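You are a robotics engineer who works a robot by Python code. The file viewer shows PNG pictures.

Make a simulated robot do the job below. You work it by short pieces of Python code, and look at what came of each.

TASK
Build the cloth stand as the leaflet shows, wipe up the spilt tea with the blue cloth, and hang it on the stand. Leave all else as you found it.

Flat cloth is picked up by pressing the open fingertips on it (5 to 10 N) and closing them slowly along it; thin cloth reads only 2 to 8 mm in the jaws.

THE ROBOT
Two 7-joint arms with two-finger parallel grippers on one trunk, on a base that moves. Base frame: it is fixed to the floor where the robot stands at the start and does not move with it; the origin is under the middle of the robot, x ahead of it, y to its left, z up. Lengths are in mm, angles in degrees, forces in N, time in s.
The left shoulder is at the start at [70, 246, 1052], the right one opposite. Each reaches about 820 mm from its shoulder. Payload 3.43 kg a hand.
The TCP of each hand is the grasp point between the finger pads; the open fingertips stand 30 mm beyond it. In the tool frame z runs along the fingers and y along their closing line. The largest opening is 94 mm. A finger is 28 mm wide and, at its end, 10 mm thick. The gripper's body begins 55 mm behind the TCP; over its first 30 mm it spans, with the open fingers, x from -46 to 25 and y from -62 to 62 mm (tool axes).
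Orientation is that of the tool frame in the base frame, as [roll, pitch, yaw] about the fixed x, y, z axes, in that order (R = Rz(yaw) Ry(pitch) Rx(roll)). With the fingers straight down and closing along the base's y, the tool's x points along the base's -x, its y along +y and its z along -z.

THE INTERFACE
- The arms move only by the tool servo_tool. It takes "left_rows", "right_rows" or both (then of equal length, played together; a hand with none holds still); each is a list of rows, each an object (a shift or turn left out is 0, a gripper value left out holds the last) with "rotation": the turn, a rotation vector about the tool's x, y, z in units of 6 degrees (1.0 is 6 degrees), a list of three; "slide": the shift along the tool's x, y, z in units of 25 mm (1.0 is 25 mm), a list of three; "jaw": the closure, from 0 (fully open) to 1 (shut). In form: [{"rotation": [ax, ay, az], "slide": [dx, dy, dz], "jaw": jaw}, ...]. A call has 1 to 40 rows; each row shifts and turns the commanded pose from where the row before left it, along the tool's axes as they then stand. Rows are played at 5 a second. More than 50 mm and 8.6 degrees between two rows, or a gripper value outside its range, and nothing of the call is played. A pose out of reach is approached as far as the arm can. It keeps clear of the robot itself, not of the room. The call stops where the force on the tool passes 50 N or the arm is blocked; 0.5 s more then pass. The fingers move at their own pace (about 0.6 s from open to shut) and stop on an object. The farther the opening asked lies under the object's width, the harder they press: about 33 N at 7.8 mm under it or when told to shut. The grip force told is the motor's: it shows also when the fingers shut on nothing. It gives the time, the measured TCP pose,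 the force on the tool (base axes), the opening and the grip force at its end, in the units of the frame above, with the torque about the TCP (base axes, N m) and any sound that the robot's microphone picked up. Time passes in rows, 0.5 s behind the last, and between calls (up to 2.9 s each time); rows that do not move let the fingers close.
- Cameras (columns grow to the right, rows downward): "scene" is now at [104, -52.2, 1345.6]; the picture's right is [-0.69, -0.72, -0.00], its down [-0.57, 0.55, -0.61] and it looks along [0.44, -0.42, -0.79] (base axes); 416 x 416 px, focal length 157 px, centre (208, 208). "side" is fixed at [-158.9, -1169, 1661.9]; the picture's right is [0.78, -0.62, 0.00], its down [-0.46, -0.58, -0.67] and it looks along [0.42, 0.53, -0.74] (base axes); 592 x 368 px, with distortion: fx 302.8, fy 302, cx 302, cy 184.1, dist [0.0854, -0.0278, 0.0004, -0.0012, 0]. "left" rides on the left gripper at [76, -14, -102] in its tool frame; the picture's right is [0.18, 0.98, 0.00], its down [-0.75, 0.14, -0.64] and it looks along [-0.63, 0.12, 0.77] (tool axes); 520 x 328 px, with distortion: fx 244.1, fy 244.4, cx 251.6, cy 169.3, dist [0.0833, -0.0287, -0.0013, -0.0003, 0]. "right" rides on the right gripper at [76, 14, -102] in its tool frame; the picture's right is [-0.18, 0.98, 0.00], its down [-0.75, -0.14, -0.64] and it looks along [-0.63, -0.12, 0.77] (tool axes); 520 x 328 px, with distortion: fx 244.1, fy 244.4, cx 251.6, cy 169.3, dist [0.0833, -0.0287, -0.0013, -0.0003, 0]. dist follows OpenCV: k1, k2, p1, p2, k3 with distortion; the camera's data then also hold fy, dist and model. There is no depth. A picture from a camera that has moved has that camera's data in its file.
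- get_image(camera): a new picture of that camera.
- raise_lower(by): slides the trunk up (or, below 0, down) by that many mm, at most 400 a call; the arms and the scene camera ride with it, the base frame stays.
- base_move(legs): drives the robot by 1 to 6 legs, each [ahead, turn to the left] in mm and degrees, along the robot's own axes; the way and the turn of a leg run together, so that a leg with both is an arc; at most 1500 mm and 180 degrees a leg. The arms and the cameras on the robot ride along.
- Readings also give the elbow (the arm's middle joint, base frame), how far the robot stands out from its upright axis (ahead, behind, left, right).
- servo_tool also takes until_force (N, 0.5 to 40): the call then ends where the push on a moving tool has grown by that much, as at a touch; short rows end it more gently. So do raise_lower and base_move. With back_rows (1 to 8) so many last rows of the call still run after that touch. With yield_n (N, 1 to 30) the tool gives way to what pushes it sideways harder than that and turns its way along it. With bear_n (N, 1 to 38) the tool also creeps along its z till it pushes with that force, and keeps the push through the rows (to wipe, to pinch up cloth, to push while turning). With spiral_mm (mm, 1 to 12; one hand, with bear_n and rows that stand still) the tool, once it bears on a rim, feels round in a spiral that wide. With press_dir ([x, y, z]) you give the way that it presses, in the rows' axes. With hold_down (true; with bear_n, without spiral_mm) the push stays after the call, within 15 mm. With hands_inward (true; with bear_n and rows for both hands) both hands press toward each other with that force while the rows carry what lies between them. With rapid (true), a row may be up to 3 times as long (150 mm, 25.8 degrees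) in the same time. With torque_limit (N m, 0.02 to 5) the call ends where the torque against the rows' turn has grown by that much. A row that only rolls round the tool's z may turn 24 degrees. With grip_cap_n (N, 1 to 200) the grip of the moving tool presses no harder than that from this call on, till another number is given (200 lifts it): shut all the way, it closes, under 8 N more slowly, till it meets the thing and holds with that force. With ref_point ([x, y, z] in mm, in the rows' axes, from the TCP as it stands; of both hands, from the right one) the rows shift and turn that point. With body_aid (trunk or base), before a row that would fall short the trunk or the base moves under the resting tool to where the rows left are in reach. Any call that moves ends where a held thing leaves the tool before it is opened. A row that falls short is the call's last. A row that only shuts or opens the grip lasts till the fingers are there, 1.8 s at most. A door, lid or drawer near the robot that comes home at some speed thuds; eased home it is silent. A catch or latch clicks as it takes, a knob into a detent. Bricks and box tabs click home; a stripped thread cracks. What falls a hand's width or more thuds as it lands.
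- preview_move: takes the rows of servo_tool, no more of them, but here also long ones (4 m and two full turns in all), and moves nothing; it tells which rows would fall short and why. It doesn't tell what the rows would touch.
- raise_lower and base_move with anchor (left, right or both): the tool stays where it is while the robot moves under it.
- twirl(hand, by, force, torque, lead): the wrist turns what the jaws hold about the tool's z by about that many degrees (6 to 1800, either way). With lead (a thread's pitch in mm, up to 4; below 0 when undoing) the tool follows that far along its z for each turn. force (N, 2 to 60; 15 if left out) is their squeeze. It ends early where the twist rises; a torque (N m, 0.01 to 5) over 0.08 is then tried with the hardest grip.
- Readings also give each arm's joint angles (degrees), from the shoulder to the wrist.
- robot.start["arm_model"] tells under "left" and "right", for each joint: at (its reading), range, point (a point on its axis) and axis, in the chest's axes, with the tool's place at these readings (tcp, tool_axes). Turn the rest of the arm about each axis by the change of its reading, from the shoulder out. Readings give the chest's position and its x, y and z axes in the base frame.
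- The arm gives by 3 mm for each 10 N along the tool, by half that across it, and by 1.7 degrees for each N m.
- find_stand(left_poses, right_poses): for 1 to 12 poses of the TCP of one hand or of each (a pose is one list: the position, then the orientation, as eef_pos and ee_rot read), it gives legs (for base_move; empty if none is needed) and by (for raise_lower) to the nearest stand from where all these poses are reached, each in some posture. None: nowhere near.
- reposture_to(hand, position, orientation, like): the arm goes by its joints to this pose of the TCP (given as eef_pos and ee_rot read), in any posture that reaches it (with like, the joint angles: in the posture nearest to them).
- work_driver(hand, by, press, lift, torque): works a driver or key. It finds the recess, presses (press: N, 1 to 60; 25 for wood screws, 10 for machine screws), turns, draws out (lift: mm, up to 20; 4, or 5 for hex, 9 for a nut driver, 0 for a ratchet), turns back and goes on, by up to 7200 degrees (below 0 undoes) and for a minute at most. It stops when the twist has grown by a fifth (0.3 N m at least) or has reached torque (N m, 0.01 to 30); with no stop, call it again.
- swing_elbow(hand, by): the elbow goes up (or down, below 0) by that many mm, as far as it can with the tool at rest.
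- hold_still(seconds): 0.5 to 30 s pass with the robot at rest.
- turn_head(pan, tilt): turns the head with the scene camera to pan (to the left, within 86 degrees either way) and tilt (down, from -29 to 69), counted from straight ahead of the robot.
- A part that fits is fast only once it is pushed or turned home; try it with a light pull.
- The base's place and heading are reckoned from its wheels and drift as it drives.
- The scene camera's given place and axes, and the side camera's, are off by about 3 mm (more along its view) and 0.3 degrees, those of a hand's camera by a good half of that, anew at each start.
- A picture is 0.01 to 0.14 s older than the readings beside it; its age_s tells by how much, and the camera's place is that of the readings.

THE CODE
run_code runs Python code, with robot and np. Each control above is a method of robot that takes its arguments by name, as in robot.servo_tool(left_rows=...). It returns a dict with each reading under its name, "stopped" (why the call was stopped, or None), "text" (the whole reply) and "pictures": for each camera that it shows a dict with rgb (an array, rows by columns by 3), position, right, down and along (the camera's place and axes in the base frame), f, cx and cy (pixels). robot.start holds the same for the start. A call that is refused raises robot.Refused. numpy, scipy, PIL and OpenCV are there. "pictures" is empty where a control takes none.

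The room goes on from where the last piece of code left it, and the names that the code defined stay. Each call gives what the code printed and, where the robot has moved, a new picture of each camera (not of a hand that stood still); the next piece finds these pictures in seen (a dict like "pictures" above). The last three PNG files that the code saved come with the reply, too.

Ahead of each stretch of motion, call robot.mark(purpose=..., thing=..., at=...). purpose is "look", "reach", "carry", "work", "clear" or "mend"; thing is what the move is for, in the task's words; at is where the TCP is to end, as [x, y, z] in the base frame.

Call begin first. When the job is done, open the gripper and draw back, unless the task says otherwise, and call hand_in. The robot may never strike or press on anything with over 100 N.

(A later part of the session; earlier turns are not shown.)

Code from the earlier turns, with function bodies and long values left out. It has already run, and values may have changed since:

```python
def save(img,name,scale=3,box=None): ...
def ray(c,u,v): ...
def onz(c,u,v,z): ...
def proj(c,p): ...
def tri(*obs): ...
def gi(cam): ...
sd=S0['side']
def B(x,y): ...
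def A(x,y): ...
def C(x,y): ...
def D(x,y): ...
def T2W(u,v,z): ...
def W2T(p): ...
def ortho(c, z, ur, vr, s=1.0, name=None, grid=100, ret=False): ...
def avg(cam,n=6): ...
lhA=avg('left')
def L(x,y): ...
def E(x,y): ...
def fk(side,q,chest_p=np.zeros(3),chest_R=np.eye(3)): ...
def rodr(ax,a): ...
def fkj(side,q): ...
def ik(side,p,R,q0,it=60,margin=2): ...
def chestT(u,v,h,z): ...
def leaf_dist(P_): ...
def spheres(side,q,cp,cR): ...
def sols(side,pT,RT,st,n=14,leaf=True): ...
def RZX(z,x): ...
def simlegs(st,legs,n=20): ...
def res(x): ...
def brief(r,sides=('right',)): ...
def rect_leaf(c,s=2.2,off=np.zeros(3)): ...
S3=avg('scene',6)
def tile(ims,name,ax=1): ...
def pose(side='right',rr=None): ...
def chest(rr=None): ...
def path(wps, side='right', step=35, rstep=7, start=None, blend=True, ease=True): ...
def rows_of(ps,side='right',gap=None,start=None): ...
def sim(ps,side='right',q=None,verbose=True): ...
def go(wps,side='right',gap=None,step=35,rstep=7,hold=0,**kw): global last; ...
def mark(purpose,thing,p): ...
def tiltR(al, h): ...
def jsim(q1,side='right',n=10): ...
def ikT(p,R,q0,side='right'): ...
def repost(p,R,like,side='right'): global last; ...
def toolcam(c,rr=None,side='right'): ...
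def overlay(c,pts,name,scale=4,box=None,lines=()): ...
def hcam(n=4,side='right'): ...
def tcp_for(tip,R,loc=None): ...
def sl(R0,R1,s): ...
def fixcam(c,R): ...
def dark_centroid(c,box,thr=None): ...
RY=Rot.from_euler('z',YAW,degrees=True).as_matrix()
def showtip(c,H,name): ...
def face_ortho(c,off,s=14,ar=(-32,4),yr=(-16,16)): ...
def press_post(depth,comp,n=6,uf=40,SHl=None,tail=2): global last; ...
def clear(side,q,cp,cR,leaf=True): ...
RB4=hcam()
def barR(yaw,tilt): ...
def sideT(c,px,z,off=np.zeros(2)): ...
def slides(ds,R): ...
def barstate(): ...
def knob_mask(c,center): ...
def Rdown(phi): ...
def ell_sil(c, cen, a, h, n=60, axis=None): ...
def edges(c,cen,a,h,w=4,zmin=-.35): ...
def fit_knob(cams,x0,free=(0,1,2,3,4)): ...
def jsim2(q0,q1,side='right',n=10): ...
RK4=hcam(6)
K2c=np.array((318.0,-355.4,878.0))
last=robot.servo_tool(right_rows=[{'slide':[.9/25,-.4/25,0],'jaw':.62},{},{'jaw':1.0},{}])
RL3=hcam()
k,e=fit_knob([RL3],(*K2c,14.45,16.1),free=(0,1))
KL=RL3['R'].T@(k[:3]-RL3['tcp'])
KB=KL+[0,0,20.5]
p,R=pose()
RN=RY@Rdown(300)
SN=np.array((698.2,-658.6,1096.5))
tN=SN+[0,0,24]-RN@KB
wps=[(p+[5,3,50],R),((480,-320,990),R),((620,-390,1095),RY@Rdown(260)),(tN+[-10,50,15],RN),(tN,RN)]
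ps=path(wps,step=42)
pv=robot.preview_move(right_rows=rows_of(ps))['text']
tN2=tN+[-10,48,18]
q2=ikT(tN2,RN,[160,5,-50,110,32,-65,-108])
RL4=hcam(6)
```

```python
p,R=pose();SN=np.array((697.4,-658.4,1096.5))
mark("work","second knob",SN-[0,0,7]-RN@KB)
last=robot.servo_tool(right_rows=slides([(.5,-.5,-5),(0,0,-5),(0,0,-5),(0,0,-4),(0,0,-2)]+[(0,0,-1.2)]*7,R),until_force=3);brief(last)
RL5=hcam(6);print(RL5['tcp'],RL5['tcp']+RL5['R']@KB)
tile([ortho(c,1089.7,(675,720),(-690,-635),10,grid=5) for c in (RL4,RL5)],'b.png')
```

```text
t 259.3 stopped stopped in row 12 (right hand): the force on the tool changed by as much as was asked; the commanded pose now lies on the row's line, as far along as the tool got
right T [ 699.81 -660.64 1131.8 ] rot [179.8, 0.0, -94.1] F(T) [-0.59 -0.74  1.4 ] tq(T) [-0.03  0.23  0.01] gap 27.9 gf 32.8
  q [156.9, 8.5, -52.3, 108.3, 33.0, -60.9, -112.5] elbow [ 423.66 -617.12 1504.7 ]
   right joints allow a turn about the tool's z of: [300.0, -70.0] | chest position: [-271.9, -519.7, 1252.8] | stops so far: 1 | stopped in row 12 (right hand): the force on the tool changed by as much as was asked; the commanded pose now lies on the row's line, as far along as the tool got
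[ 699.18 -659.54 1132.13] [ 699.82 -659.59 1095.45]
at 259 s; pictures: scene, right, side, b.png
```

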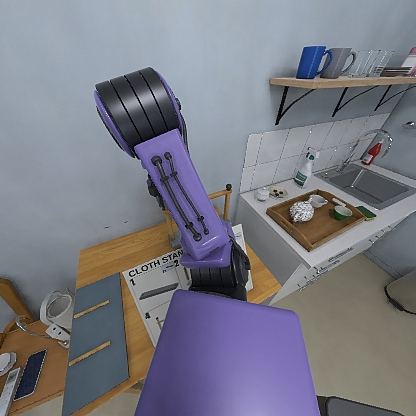

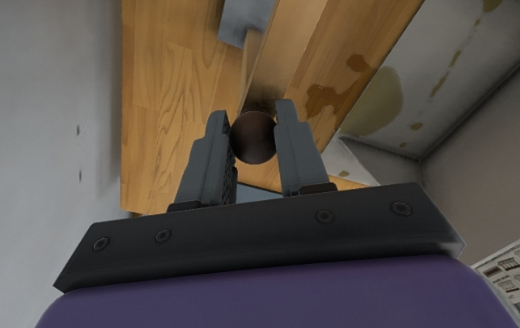

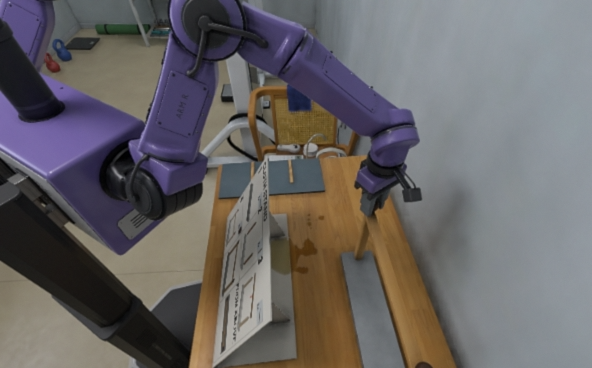

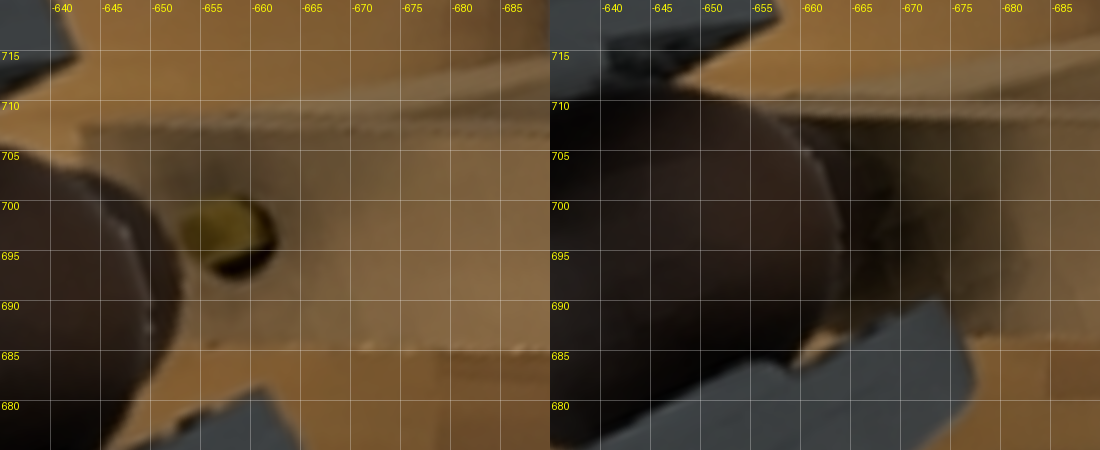

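```python
p,R=pose()
last=robot.servo_tool(right_rows=slides([(-1.3,.6,0)],R)+[{},{}]+[{'rotation':[0,0,2.5]}]*18,bear_n=4,torque_limit=.15);brief(last)
RL6=hcam(6);print(RL6['tcp'],RL6['tcp']+RL6['R']@KB)
overlay(RL6,[],'a.png',7,(185,40,325,200))
```

```text
t 264.2 stopped None
right T [ 696.58 -659.16 1132.3 ] rot [179.9, -0.4, -4.0] F(T) [ 0.19 -0.11  1.7 ] tq(T) [ 0.03 -0.01  0.04] gap 27.9 gf 33.2
  q [133.2, -5.7, -68.2, 109.0, 72.4, -76.7, 138.7] elbow [ 423.92 -507.73 1443.  ]
   right joints allow a turn about the tool's z of: [30.0, -340.0] | chest position: [-272.4, -519.3, 1252.8] | stops so far: 1
[ 696.79 -658.4  1131.92] [ 697.03 -657.59 1095.25]
at 264 s; pictures: scene, right, side, a.png
```

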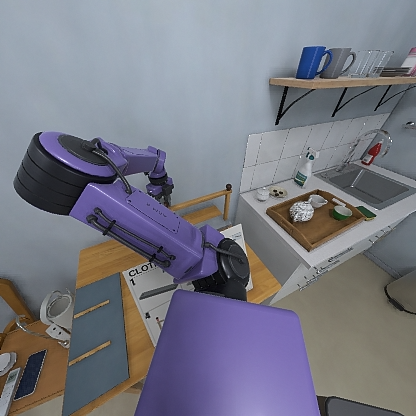

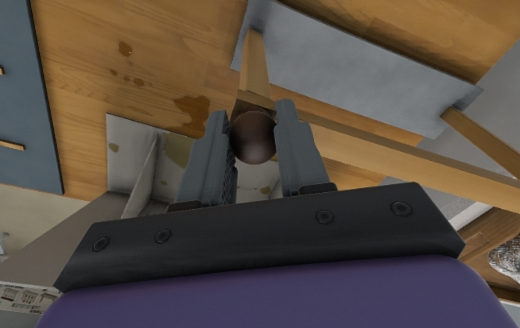

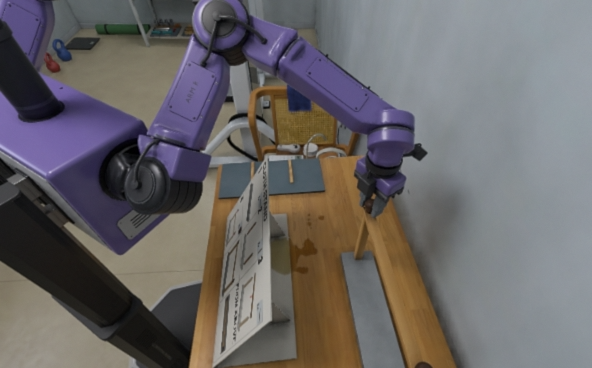

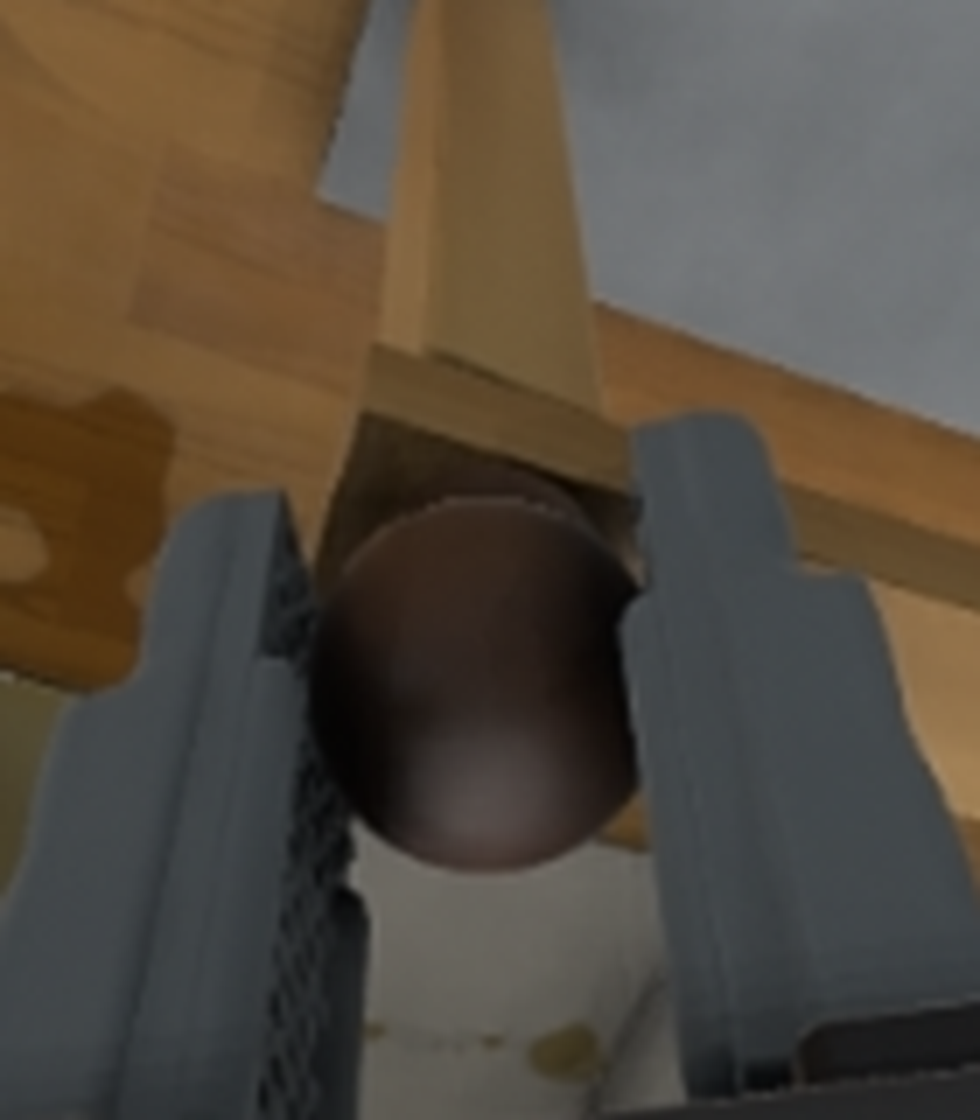

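```python
last=robot.twirl(hand='right',by=1800,force=15,torque=0.25,lead=1.2);brief(last)
RL7=hcam(6);print(RL7['tcp'])
overlay(RL7,[],'a.png',7,(185,40,325,200))
```

```text
t 331.4 stopped None
right T [ 698.46 -659.48 1126.8 ] rot [179.9, -0.4, -14.2] F(T) [ 0.55 -0.48  0.2 ] tq(T) [ 0.01 -0.01 -0.02] gap 44.4 gf 0.1
  q [143.2, -0.6, -60.8, 109.0, 57.1, -67.7, 154.2] elbow [ 423.92 -546.48 1476.3 ]
   chest position: [-272.0, -519.6, 1252.3] | stops so far: 1 | fingers rolled: 1090.0 | strokes: 7
[ 698.5  -658.71 1127.07]
at 331 s; pictures: scene, right, side, a.png
```

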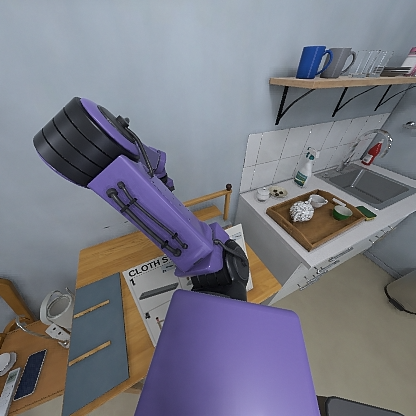

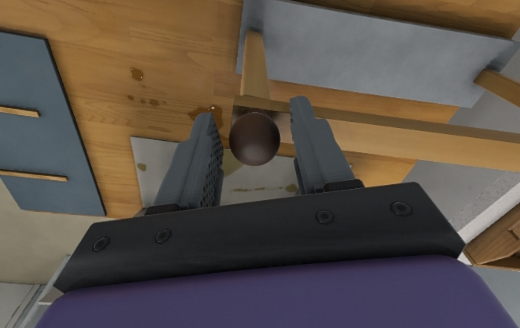

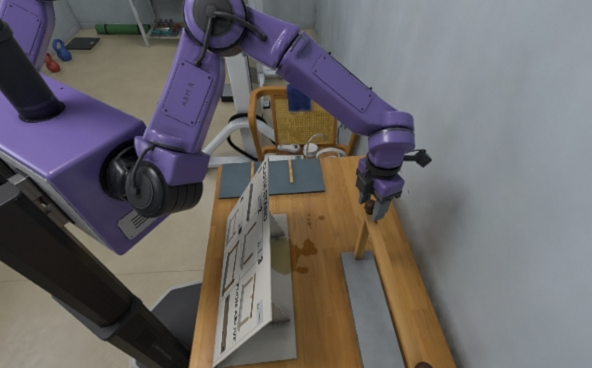

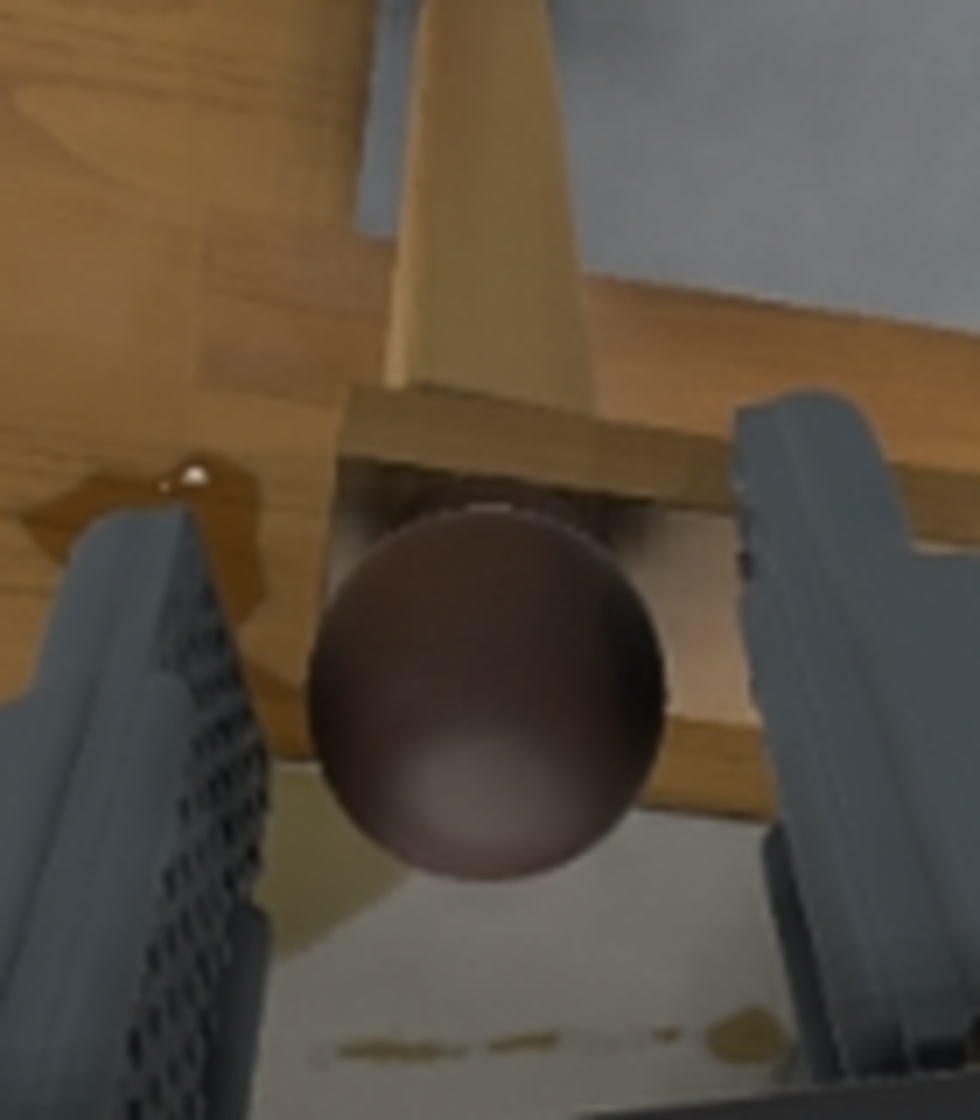

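```python
last=robot.twirl(hand='right',by=900,force=15,torque=0.25,lead=1.0);brief(last)
RL8=hcam(6);print(RL8['tcp'])
overlay(RL8,[],'a.png',7,(185,40,325,200))
```

```text
t 355.1 stopped the twist at the wrist rose to the torque asked for
right T [ 698.43 -659.62 1126.9 ] rot [179.7, 0.0, 34.8] F(T) [0.31 0.44 0.2 ] tq(T) [-0.02 -0.01  0.  ] gap 43.8 gf 0.0
  q [149.2, 3.0, -56.8, 108.9, 47.0, -63.6, 110.0] elbow [ 420.44 -578.19 1489.1 ]
   chest position: [-272.0, -519.7, 1252.3] | stops so far: 1 | fingers rolled: 140.0 | strokes: 3 | stopped: the twist at the wrist rose to the torque asked for
[ 698.31 -658.04 1127.26]
at 355 s; pictures: scene, right, side, a.png
```

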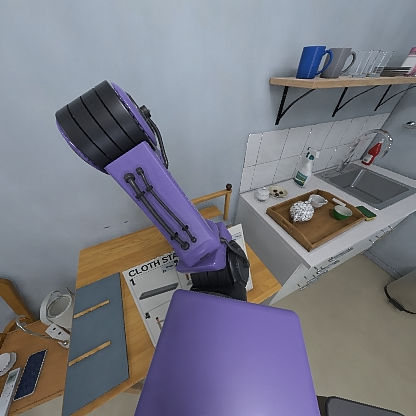

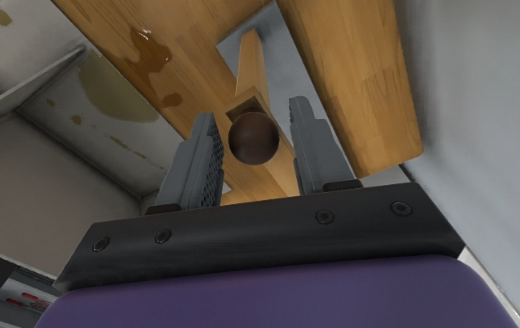

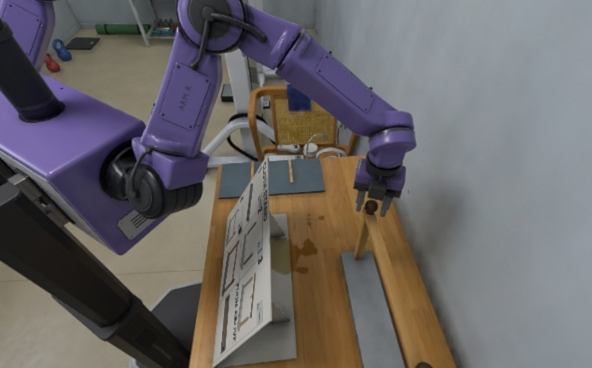

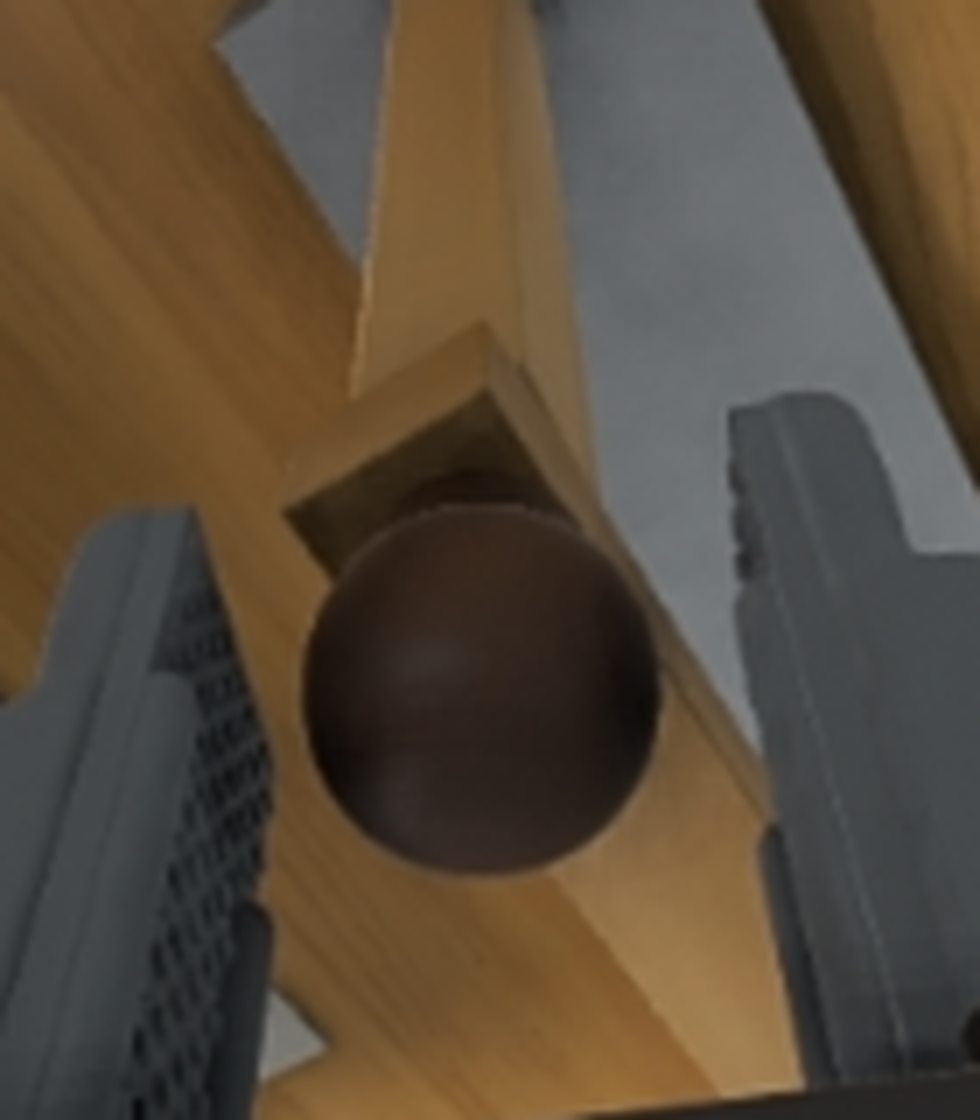

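```python
tile([ortho(c,854,(320,680),(-860,-420),1.6,grid=50) for c in (RB4,RL4)],'a.png')
tile([ortho(c,854,(320,680),(-860,-420),1.6,grid=50) for c in (RL8,RK4)],'b.png')
tile([overlay(RL4,[],None,4,(300,0,480,200)),overlay(RL8,[],None,4,(0,0,180,200))],'c.png')
```

```text
at 355 s; pictures: a.png, b.png, c.png
```

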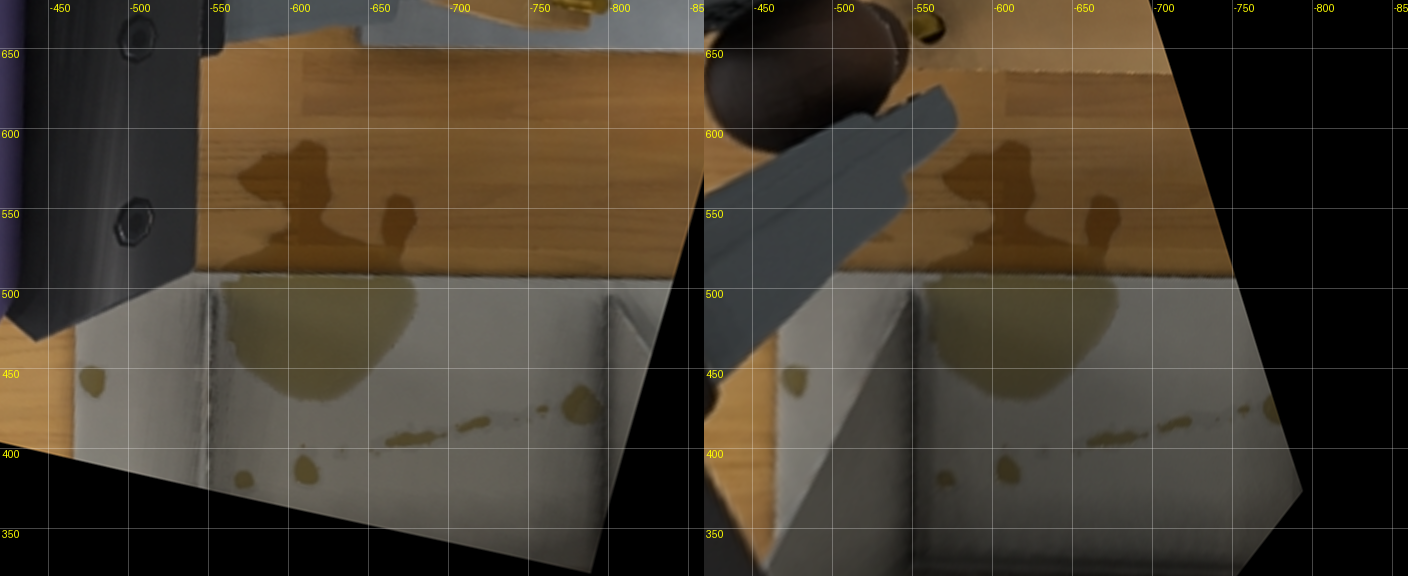

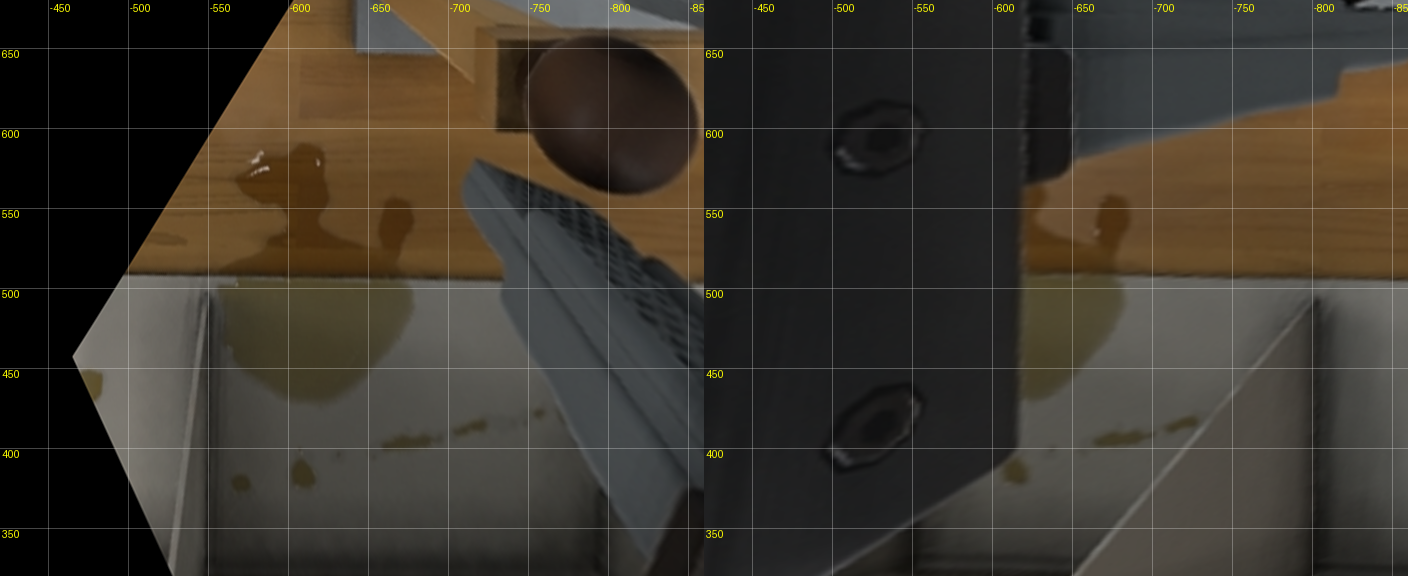

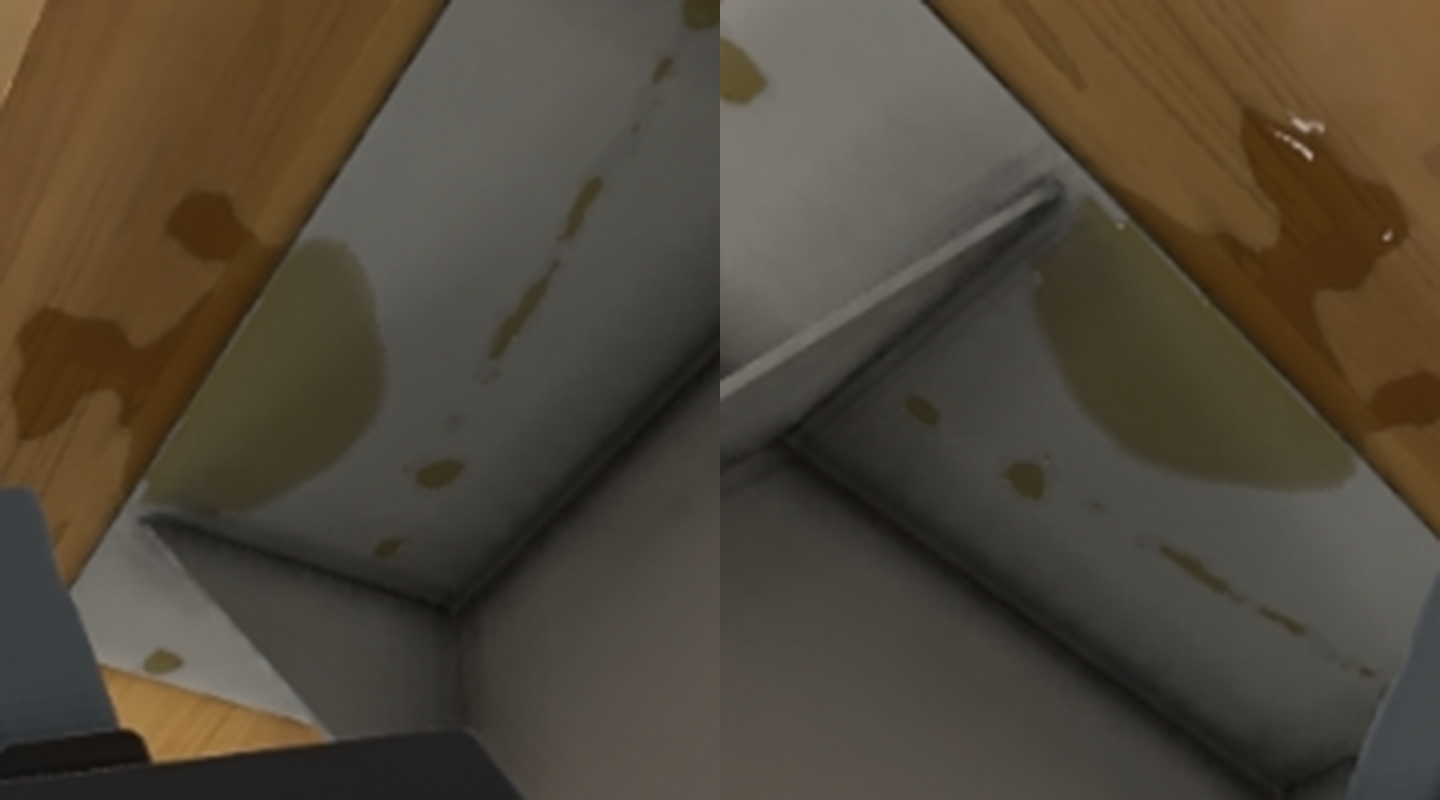

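```python
print('column foot',W2T(onz(sd,245,118,0)),W2T(onz(sd,245,113,400)))
print('foot pad',W2T(onz(sd,199,171,0)))
ortho(S3,0,(-1200,1000),(-400,1800),.5,'a.png',grid=200)
save(S3['rgb'],'b.png',4,(0,0,260,320))
st=(*W2T([*last['robot x, y, heading'][:2],0])[:2],last['robot x, y, heading'][2]+33)
legs=[[25,50],[400,0],[300,-25]];pth=simlegs(st,legs);print(pth[::10],np.hypot(pth[:,0]-300,pth[:,1]+230).min())
```

```text
column foot [ 212.78 1306.67    0.  ] [281.4  795.28 400.  ]
foot pad [-117.33  649.41   -0.  ]
[[  50.37 -584.69   52.2 ]
 [  55.67 -573.48   77.2 ]
 [  55.74 -561.08  102.2 ]
 [  13.47 -365.6   102.2 ]
 [ -28.79 -170.11  102.2 ]
 [ -44.31  -21.21   89.7 ]
 [ -27.23  127.52   77.2 ]] 308.81442224399063
at 355 s; pictures: a.png, b.png
```

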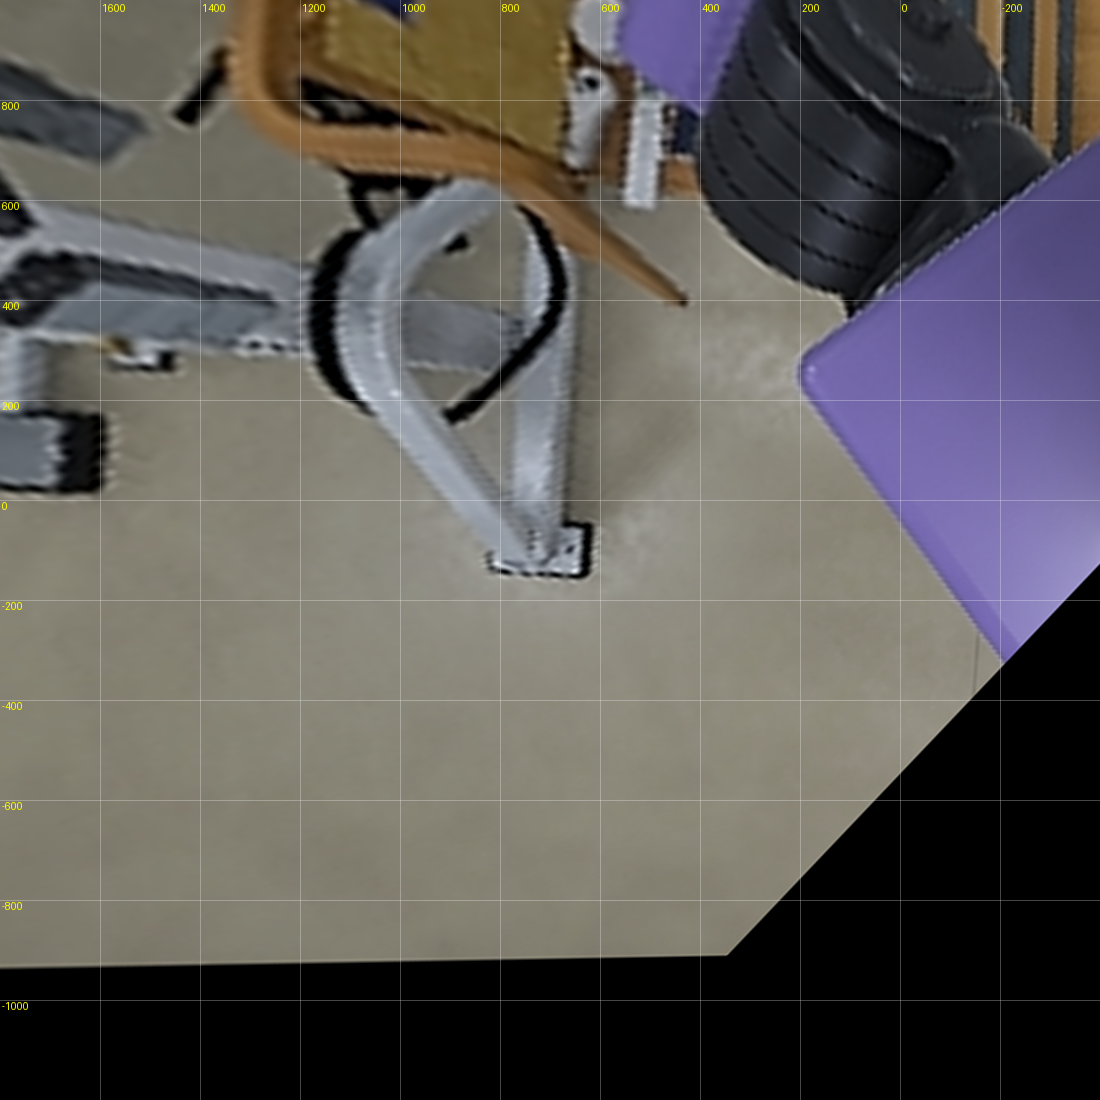

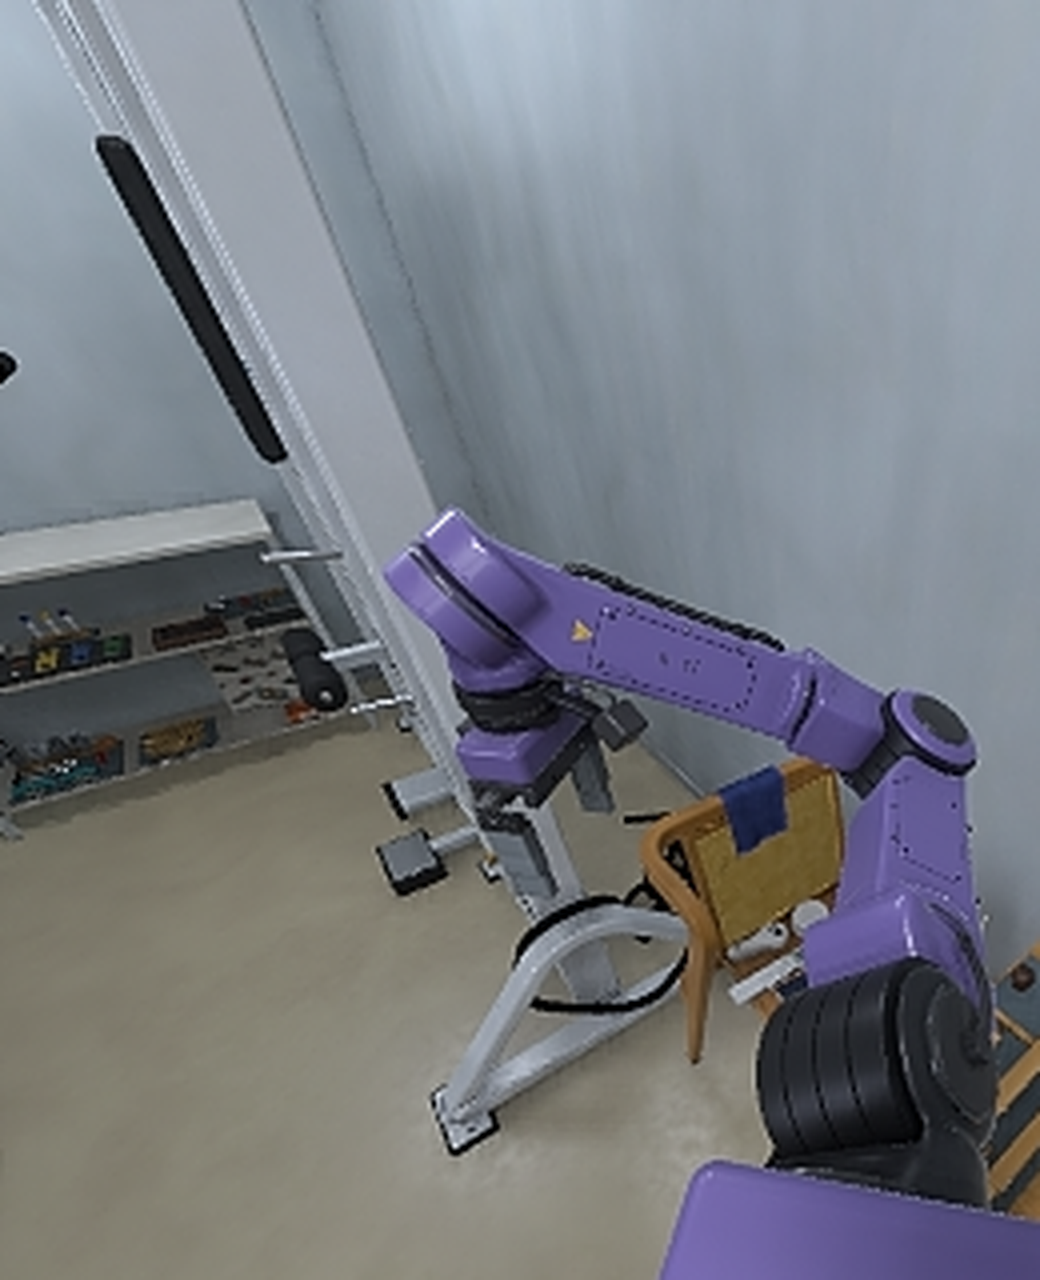

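```python
legs=[[-15,53],[410,0],[290,-30]];pth=simlegs(st,legs);print(pth[::10],np.hypot(pth[:,0]-300,pth[:,1]+230).min())
p,R=pose()
mark("clear","second knob",p+[0,0,55])
go([(p+[0,0,55],R)],gap=74)
RL9=hcam(4);sdJ=avg('side',4);save(sdJ['rgb'],'a.png',5,(320,170,470,368))
mark("reach","blue cloth",(630,395,850))
last=robot.base_move(legs=legs);brief(last,('left','right'));print(last['robot x, y, heading'],W2T([*last['robot x, y, heading'][:2],0]))
RC1=hcam(4);save(RC1['rgb'],'b.png',2.5)
```

```text
[[  50.37 -584.69   52.2 ]
 [  47.28 -591.45   78.7 ]
 [  47.54 -598.88  105.2 ]
 [  -6.21 -401.06  105.2 ]
 [ -59.96 -203.23  105.2 ]
 [ -79.33  -59.94   90.2 ]
 [ -60.96   83.48   75.2 ]] 340.35941351364136
t 356.1 stopped None
right T [ 698.16 -659.56 1184.6 ] rot [179.6, 0.0, 34.8] F(T) [ 0.09  0.78 -0.1 ] tq(T) [-0.03  0.01 -0.03] gap 73.7 gf 0.0
  q [153.5, -0.4, -59.4, 105.9, 46.3, -73.6, 115.9] elbow [ 395.13 -583.3  1503.6 ]
   right joints allow a turn about the tool's z of: [60.0, -300.0] | chest position: [-271.8, -519.7, 1252.3] | stops so far: 1
   clearance 115
t 363.4 stopped None
left T [ 109.21  558.36 1311.5 ] rot [-180.0, 0.1, -137.3] F(T) [-0.03 -0.14 -0.2 ] tq(T) [ 0.03 -0.01  0.01] gap 94.0 gf 0.1
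  q [146.3, -10.4, 41.7, 57.9, 20.3, -109.4, 75.9] elbow [-159.1   361.22 1472.4 ]
right T [ 569.23  268.07 1185.  ] rot [179.7, 0.0, 58.3] F(T) [-0.17 -0.47 -1.  ] tq(T) [-0.   -0.01  0.03] gap 73.7 gf 0.1
  q [153.5, -0.3, -59.4, 105.8, 46.3, -73.6, 116.0] elbow [ 263.79  219.72 1503.1 ]
   chest position: [-0.5, 95.9, 1251.7] | stops so far: 1
[-0.1, 98.6, 42.8] [-53.79  82.64   0.  ]
at 363 s; pictures: scene, right, left, side, a.png, b.png
```

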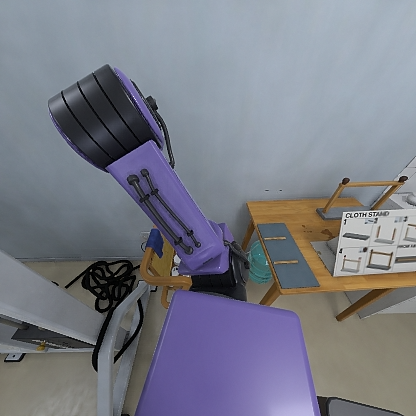

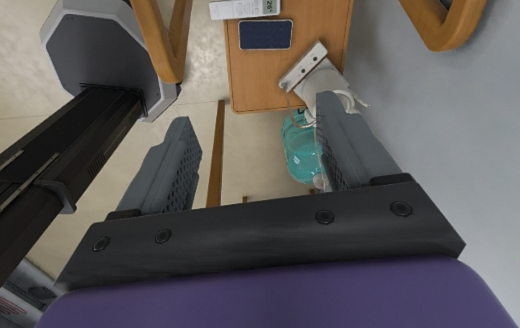

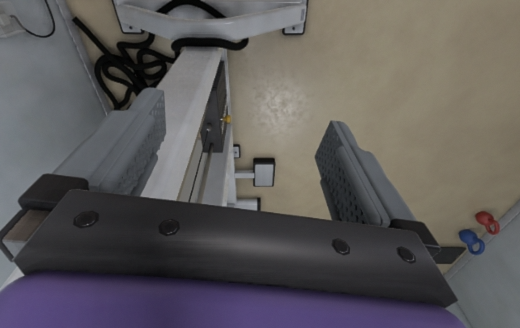

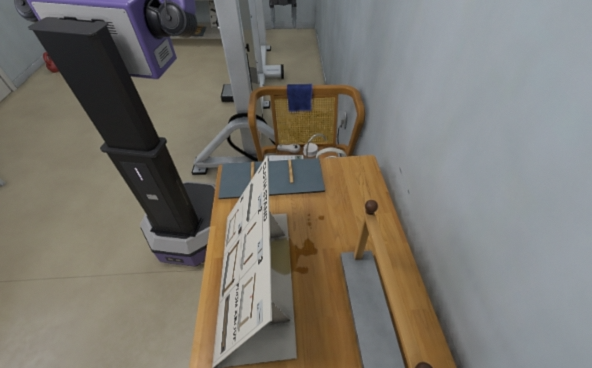

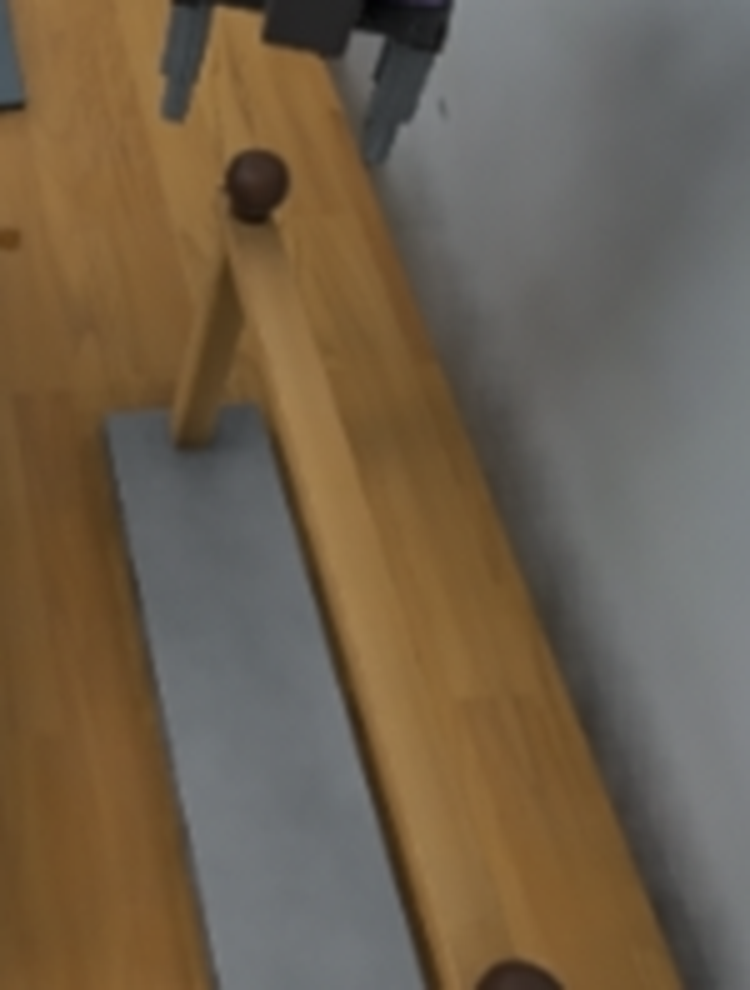

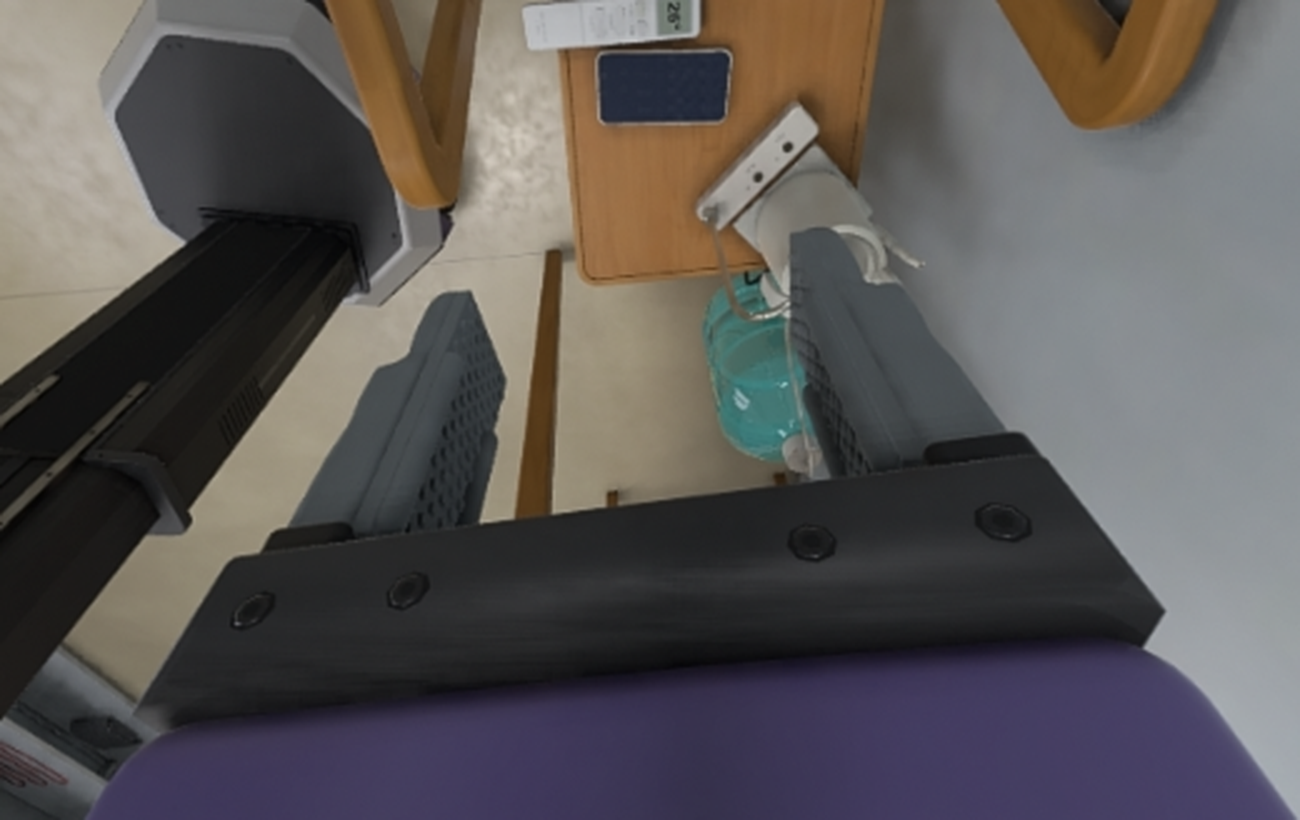

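```python
S5=avg('scene',6);save(S5['rgb'],'a.png',9,(296,165,416,295))
leaf_on=True
_c1=clear
def clear(side,q,cp,cR,leaf=True): return _c1(side,q,cp,cR,leaf and leaf_on)
RC=Rdown(90)
wps=[((628,405,960),RC)];ps=path(wps,step=40);sim(ps+path([((632,405,840),RC)],start=ps[-1]))
print(robot.preview_move(right_rows=rows_of(ps+[(np.array((632,405,835.)),RC)]))['text'])
go(wps,step=40,gap=74)
RC2=hcam(4);save(RC2['rgb'],'b.png',2.5)
tile([ortho(c,812,(540,740),(330,480),3.5,grid=20) for c in (RC2,lhA)],'c.png')
```

```text
0 [ 573.  278. 1169.] [151.   1. -58. 105.  47. -71. 116.] elb [ 271.  227. 1498.] clr 123 dq 2
3 [ 599.  337. 1072.] [137.  10. -49.  95.  50. -62. 116.] elb [ 323.  270. 1444.] clr 142 dq 5
6 [624. 395. 976.] [118.  17. -40.  76.  52. -59. 122.] elb [ 366.  302. 1361.] clr 168 dq 7
9 [630. 405. 915.] [108.  21. -35.  68.  53. -56. 122.] elb [ 382.  309. 1311.] clr 182 dq 5
12 [632. 405. 840.] [ 95.  24. -30.  57.  55. -53. 123.] elb [ 395.  306. 1247.] clr 182 dq 3
every row is in reach
t 365.7 stopped None
right T [627.52 402.51 959.7 ] rot [-180.0, 0.0, 57.1] F(T) [-0.06 -0.28  0.7 ] tq(T) [0.   0.   0.01] gap 73.7 gf 0.0
  q [115.5, 19.0, -37.7, 72.8, 50.9, -58.4, 123.3] elbow [ 376.18  304.63 1349.2 ]
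   right joints allow a turn about the tool's z of: [50.0, -350.0] | chest position: [-0.1, 96.0, 1251.7] | stops so far: 1
   clearance 174
at 366 s; pictures: scene, right, side, a.png, b.png, c.png
```

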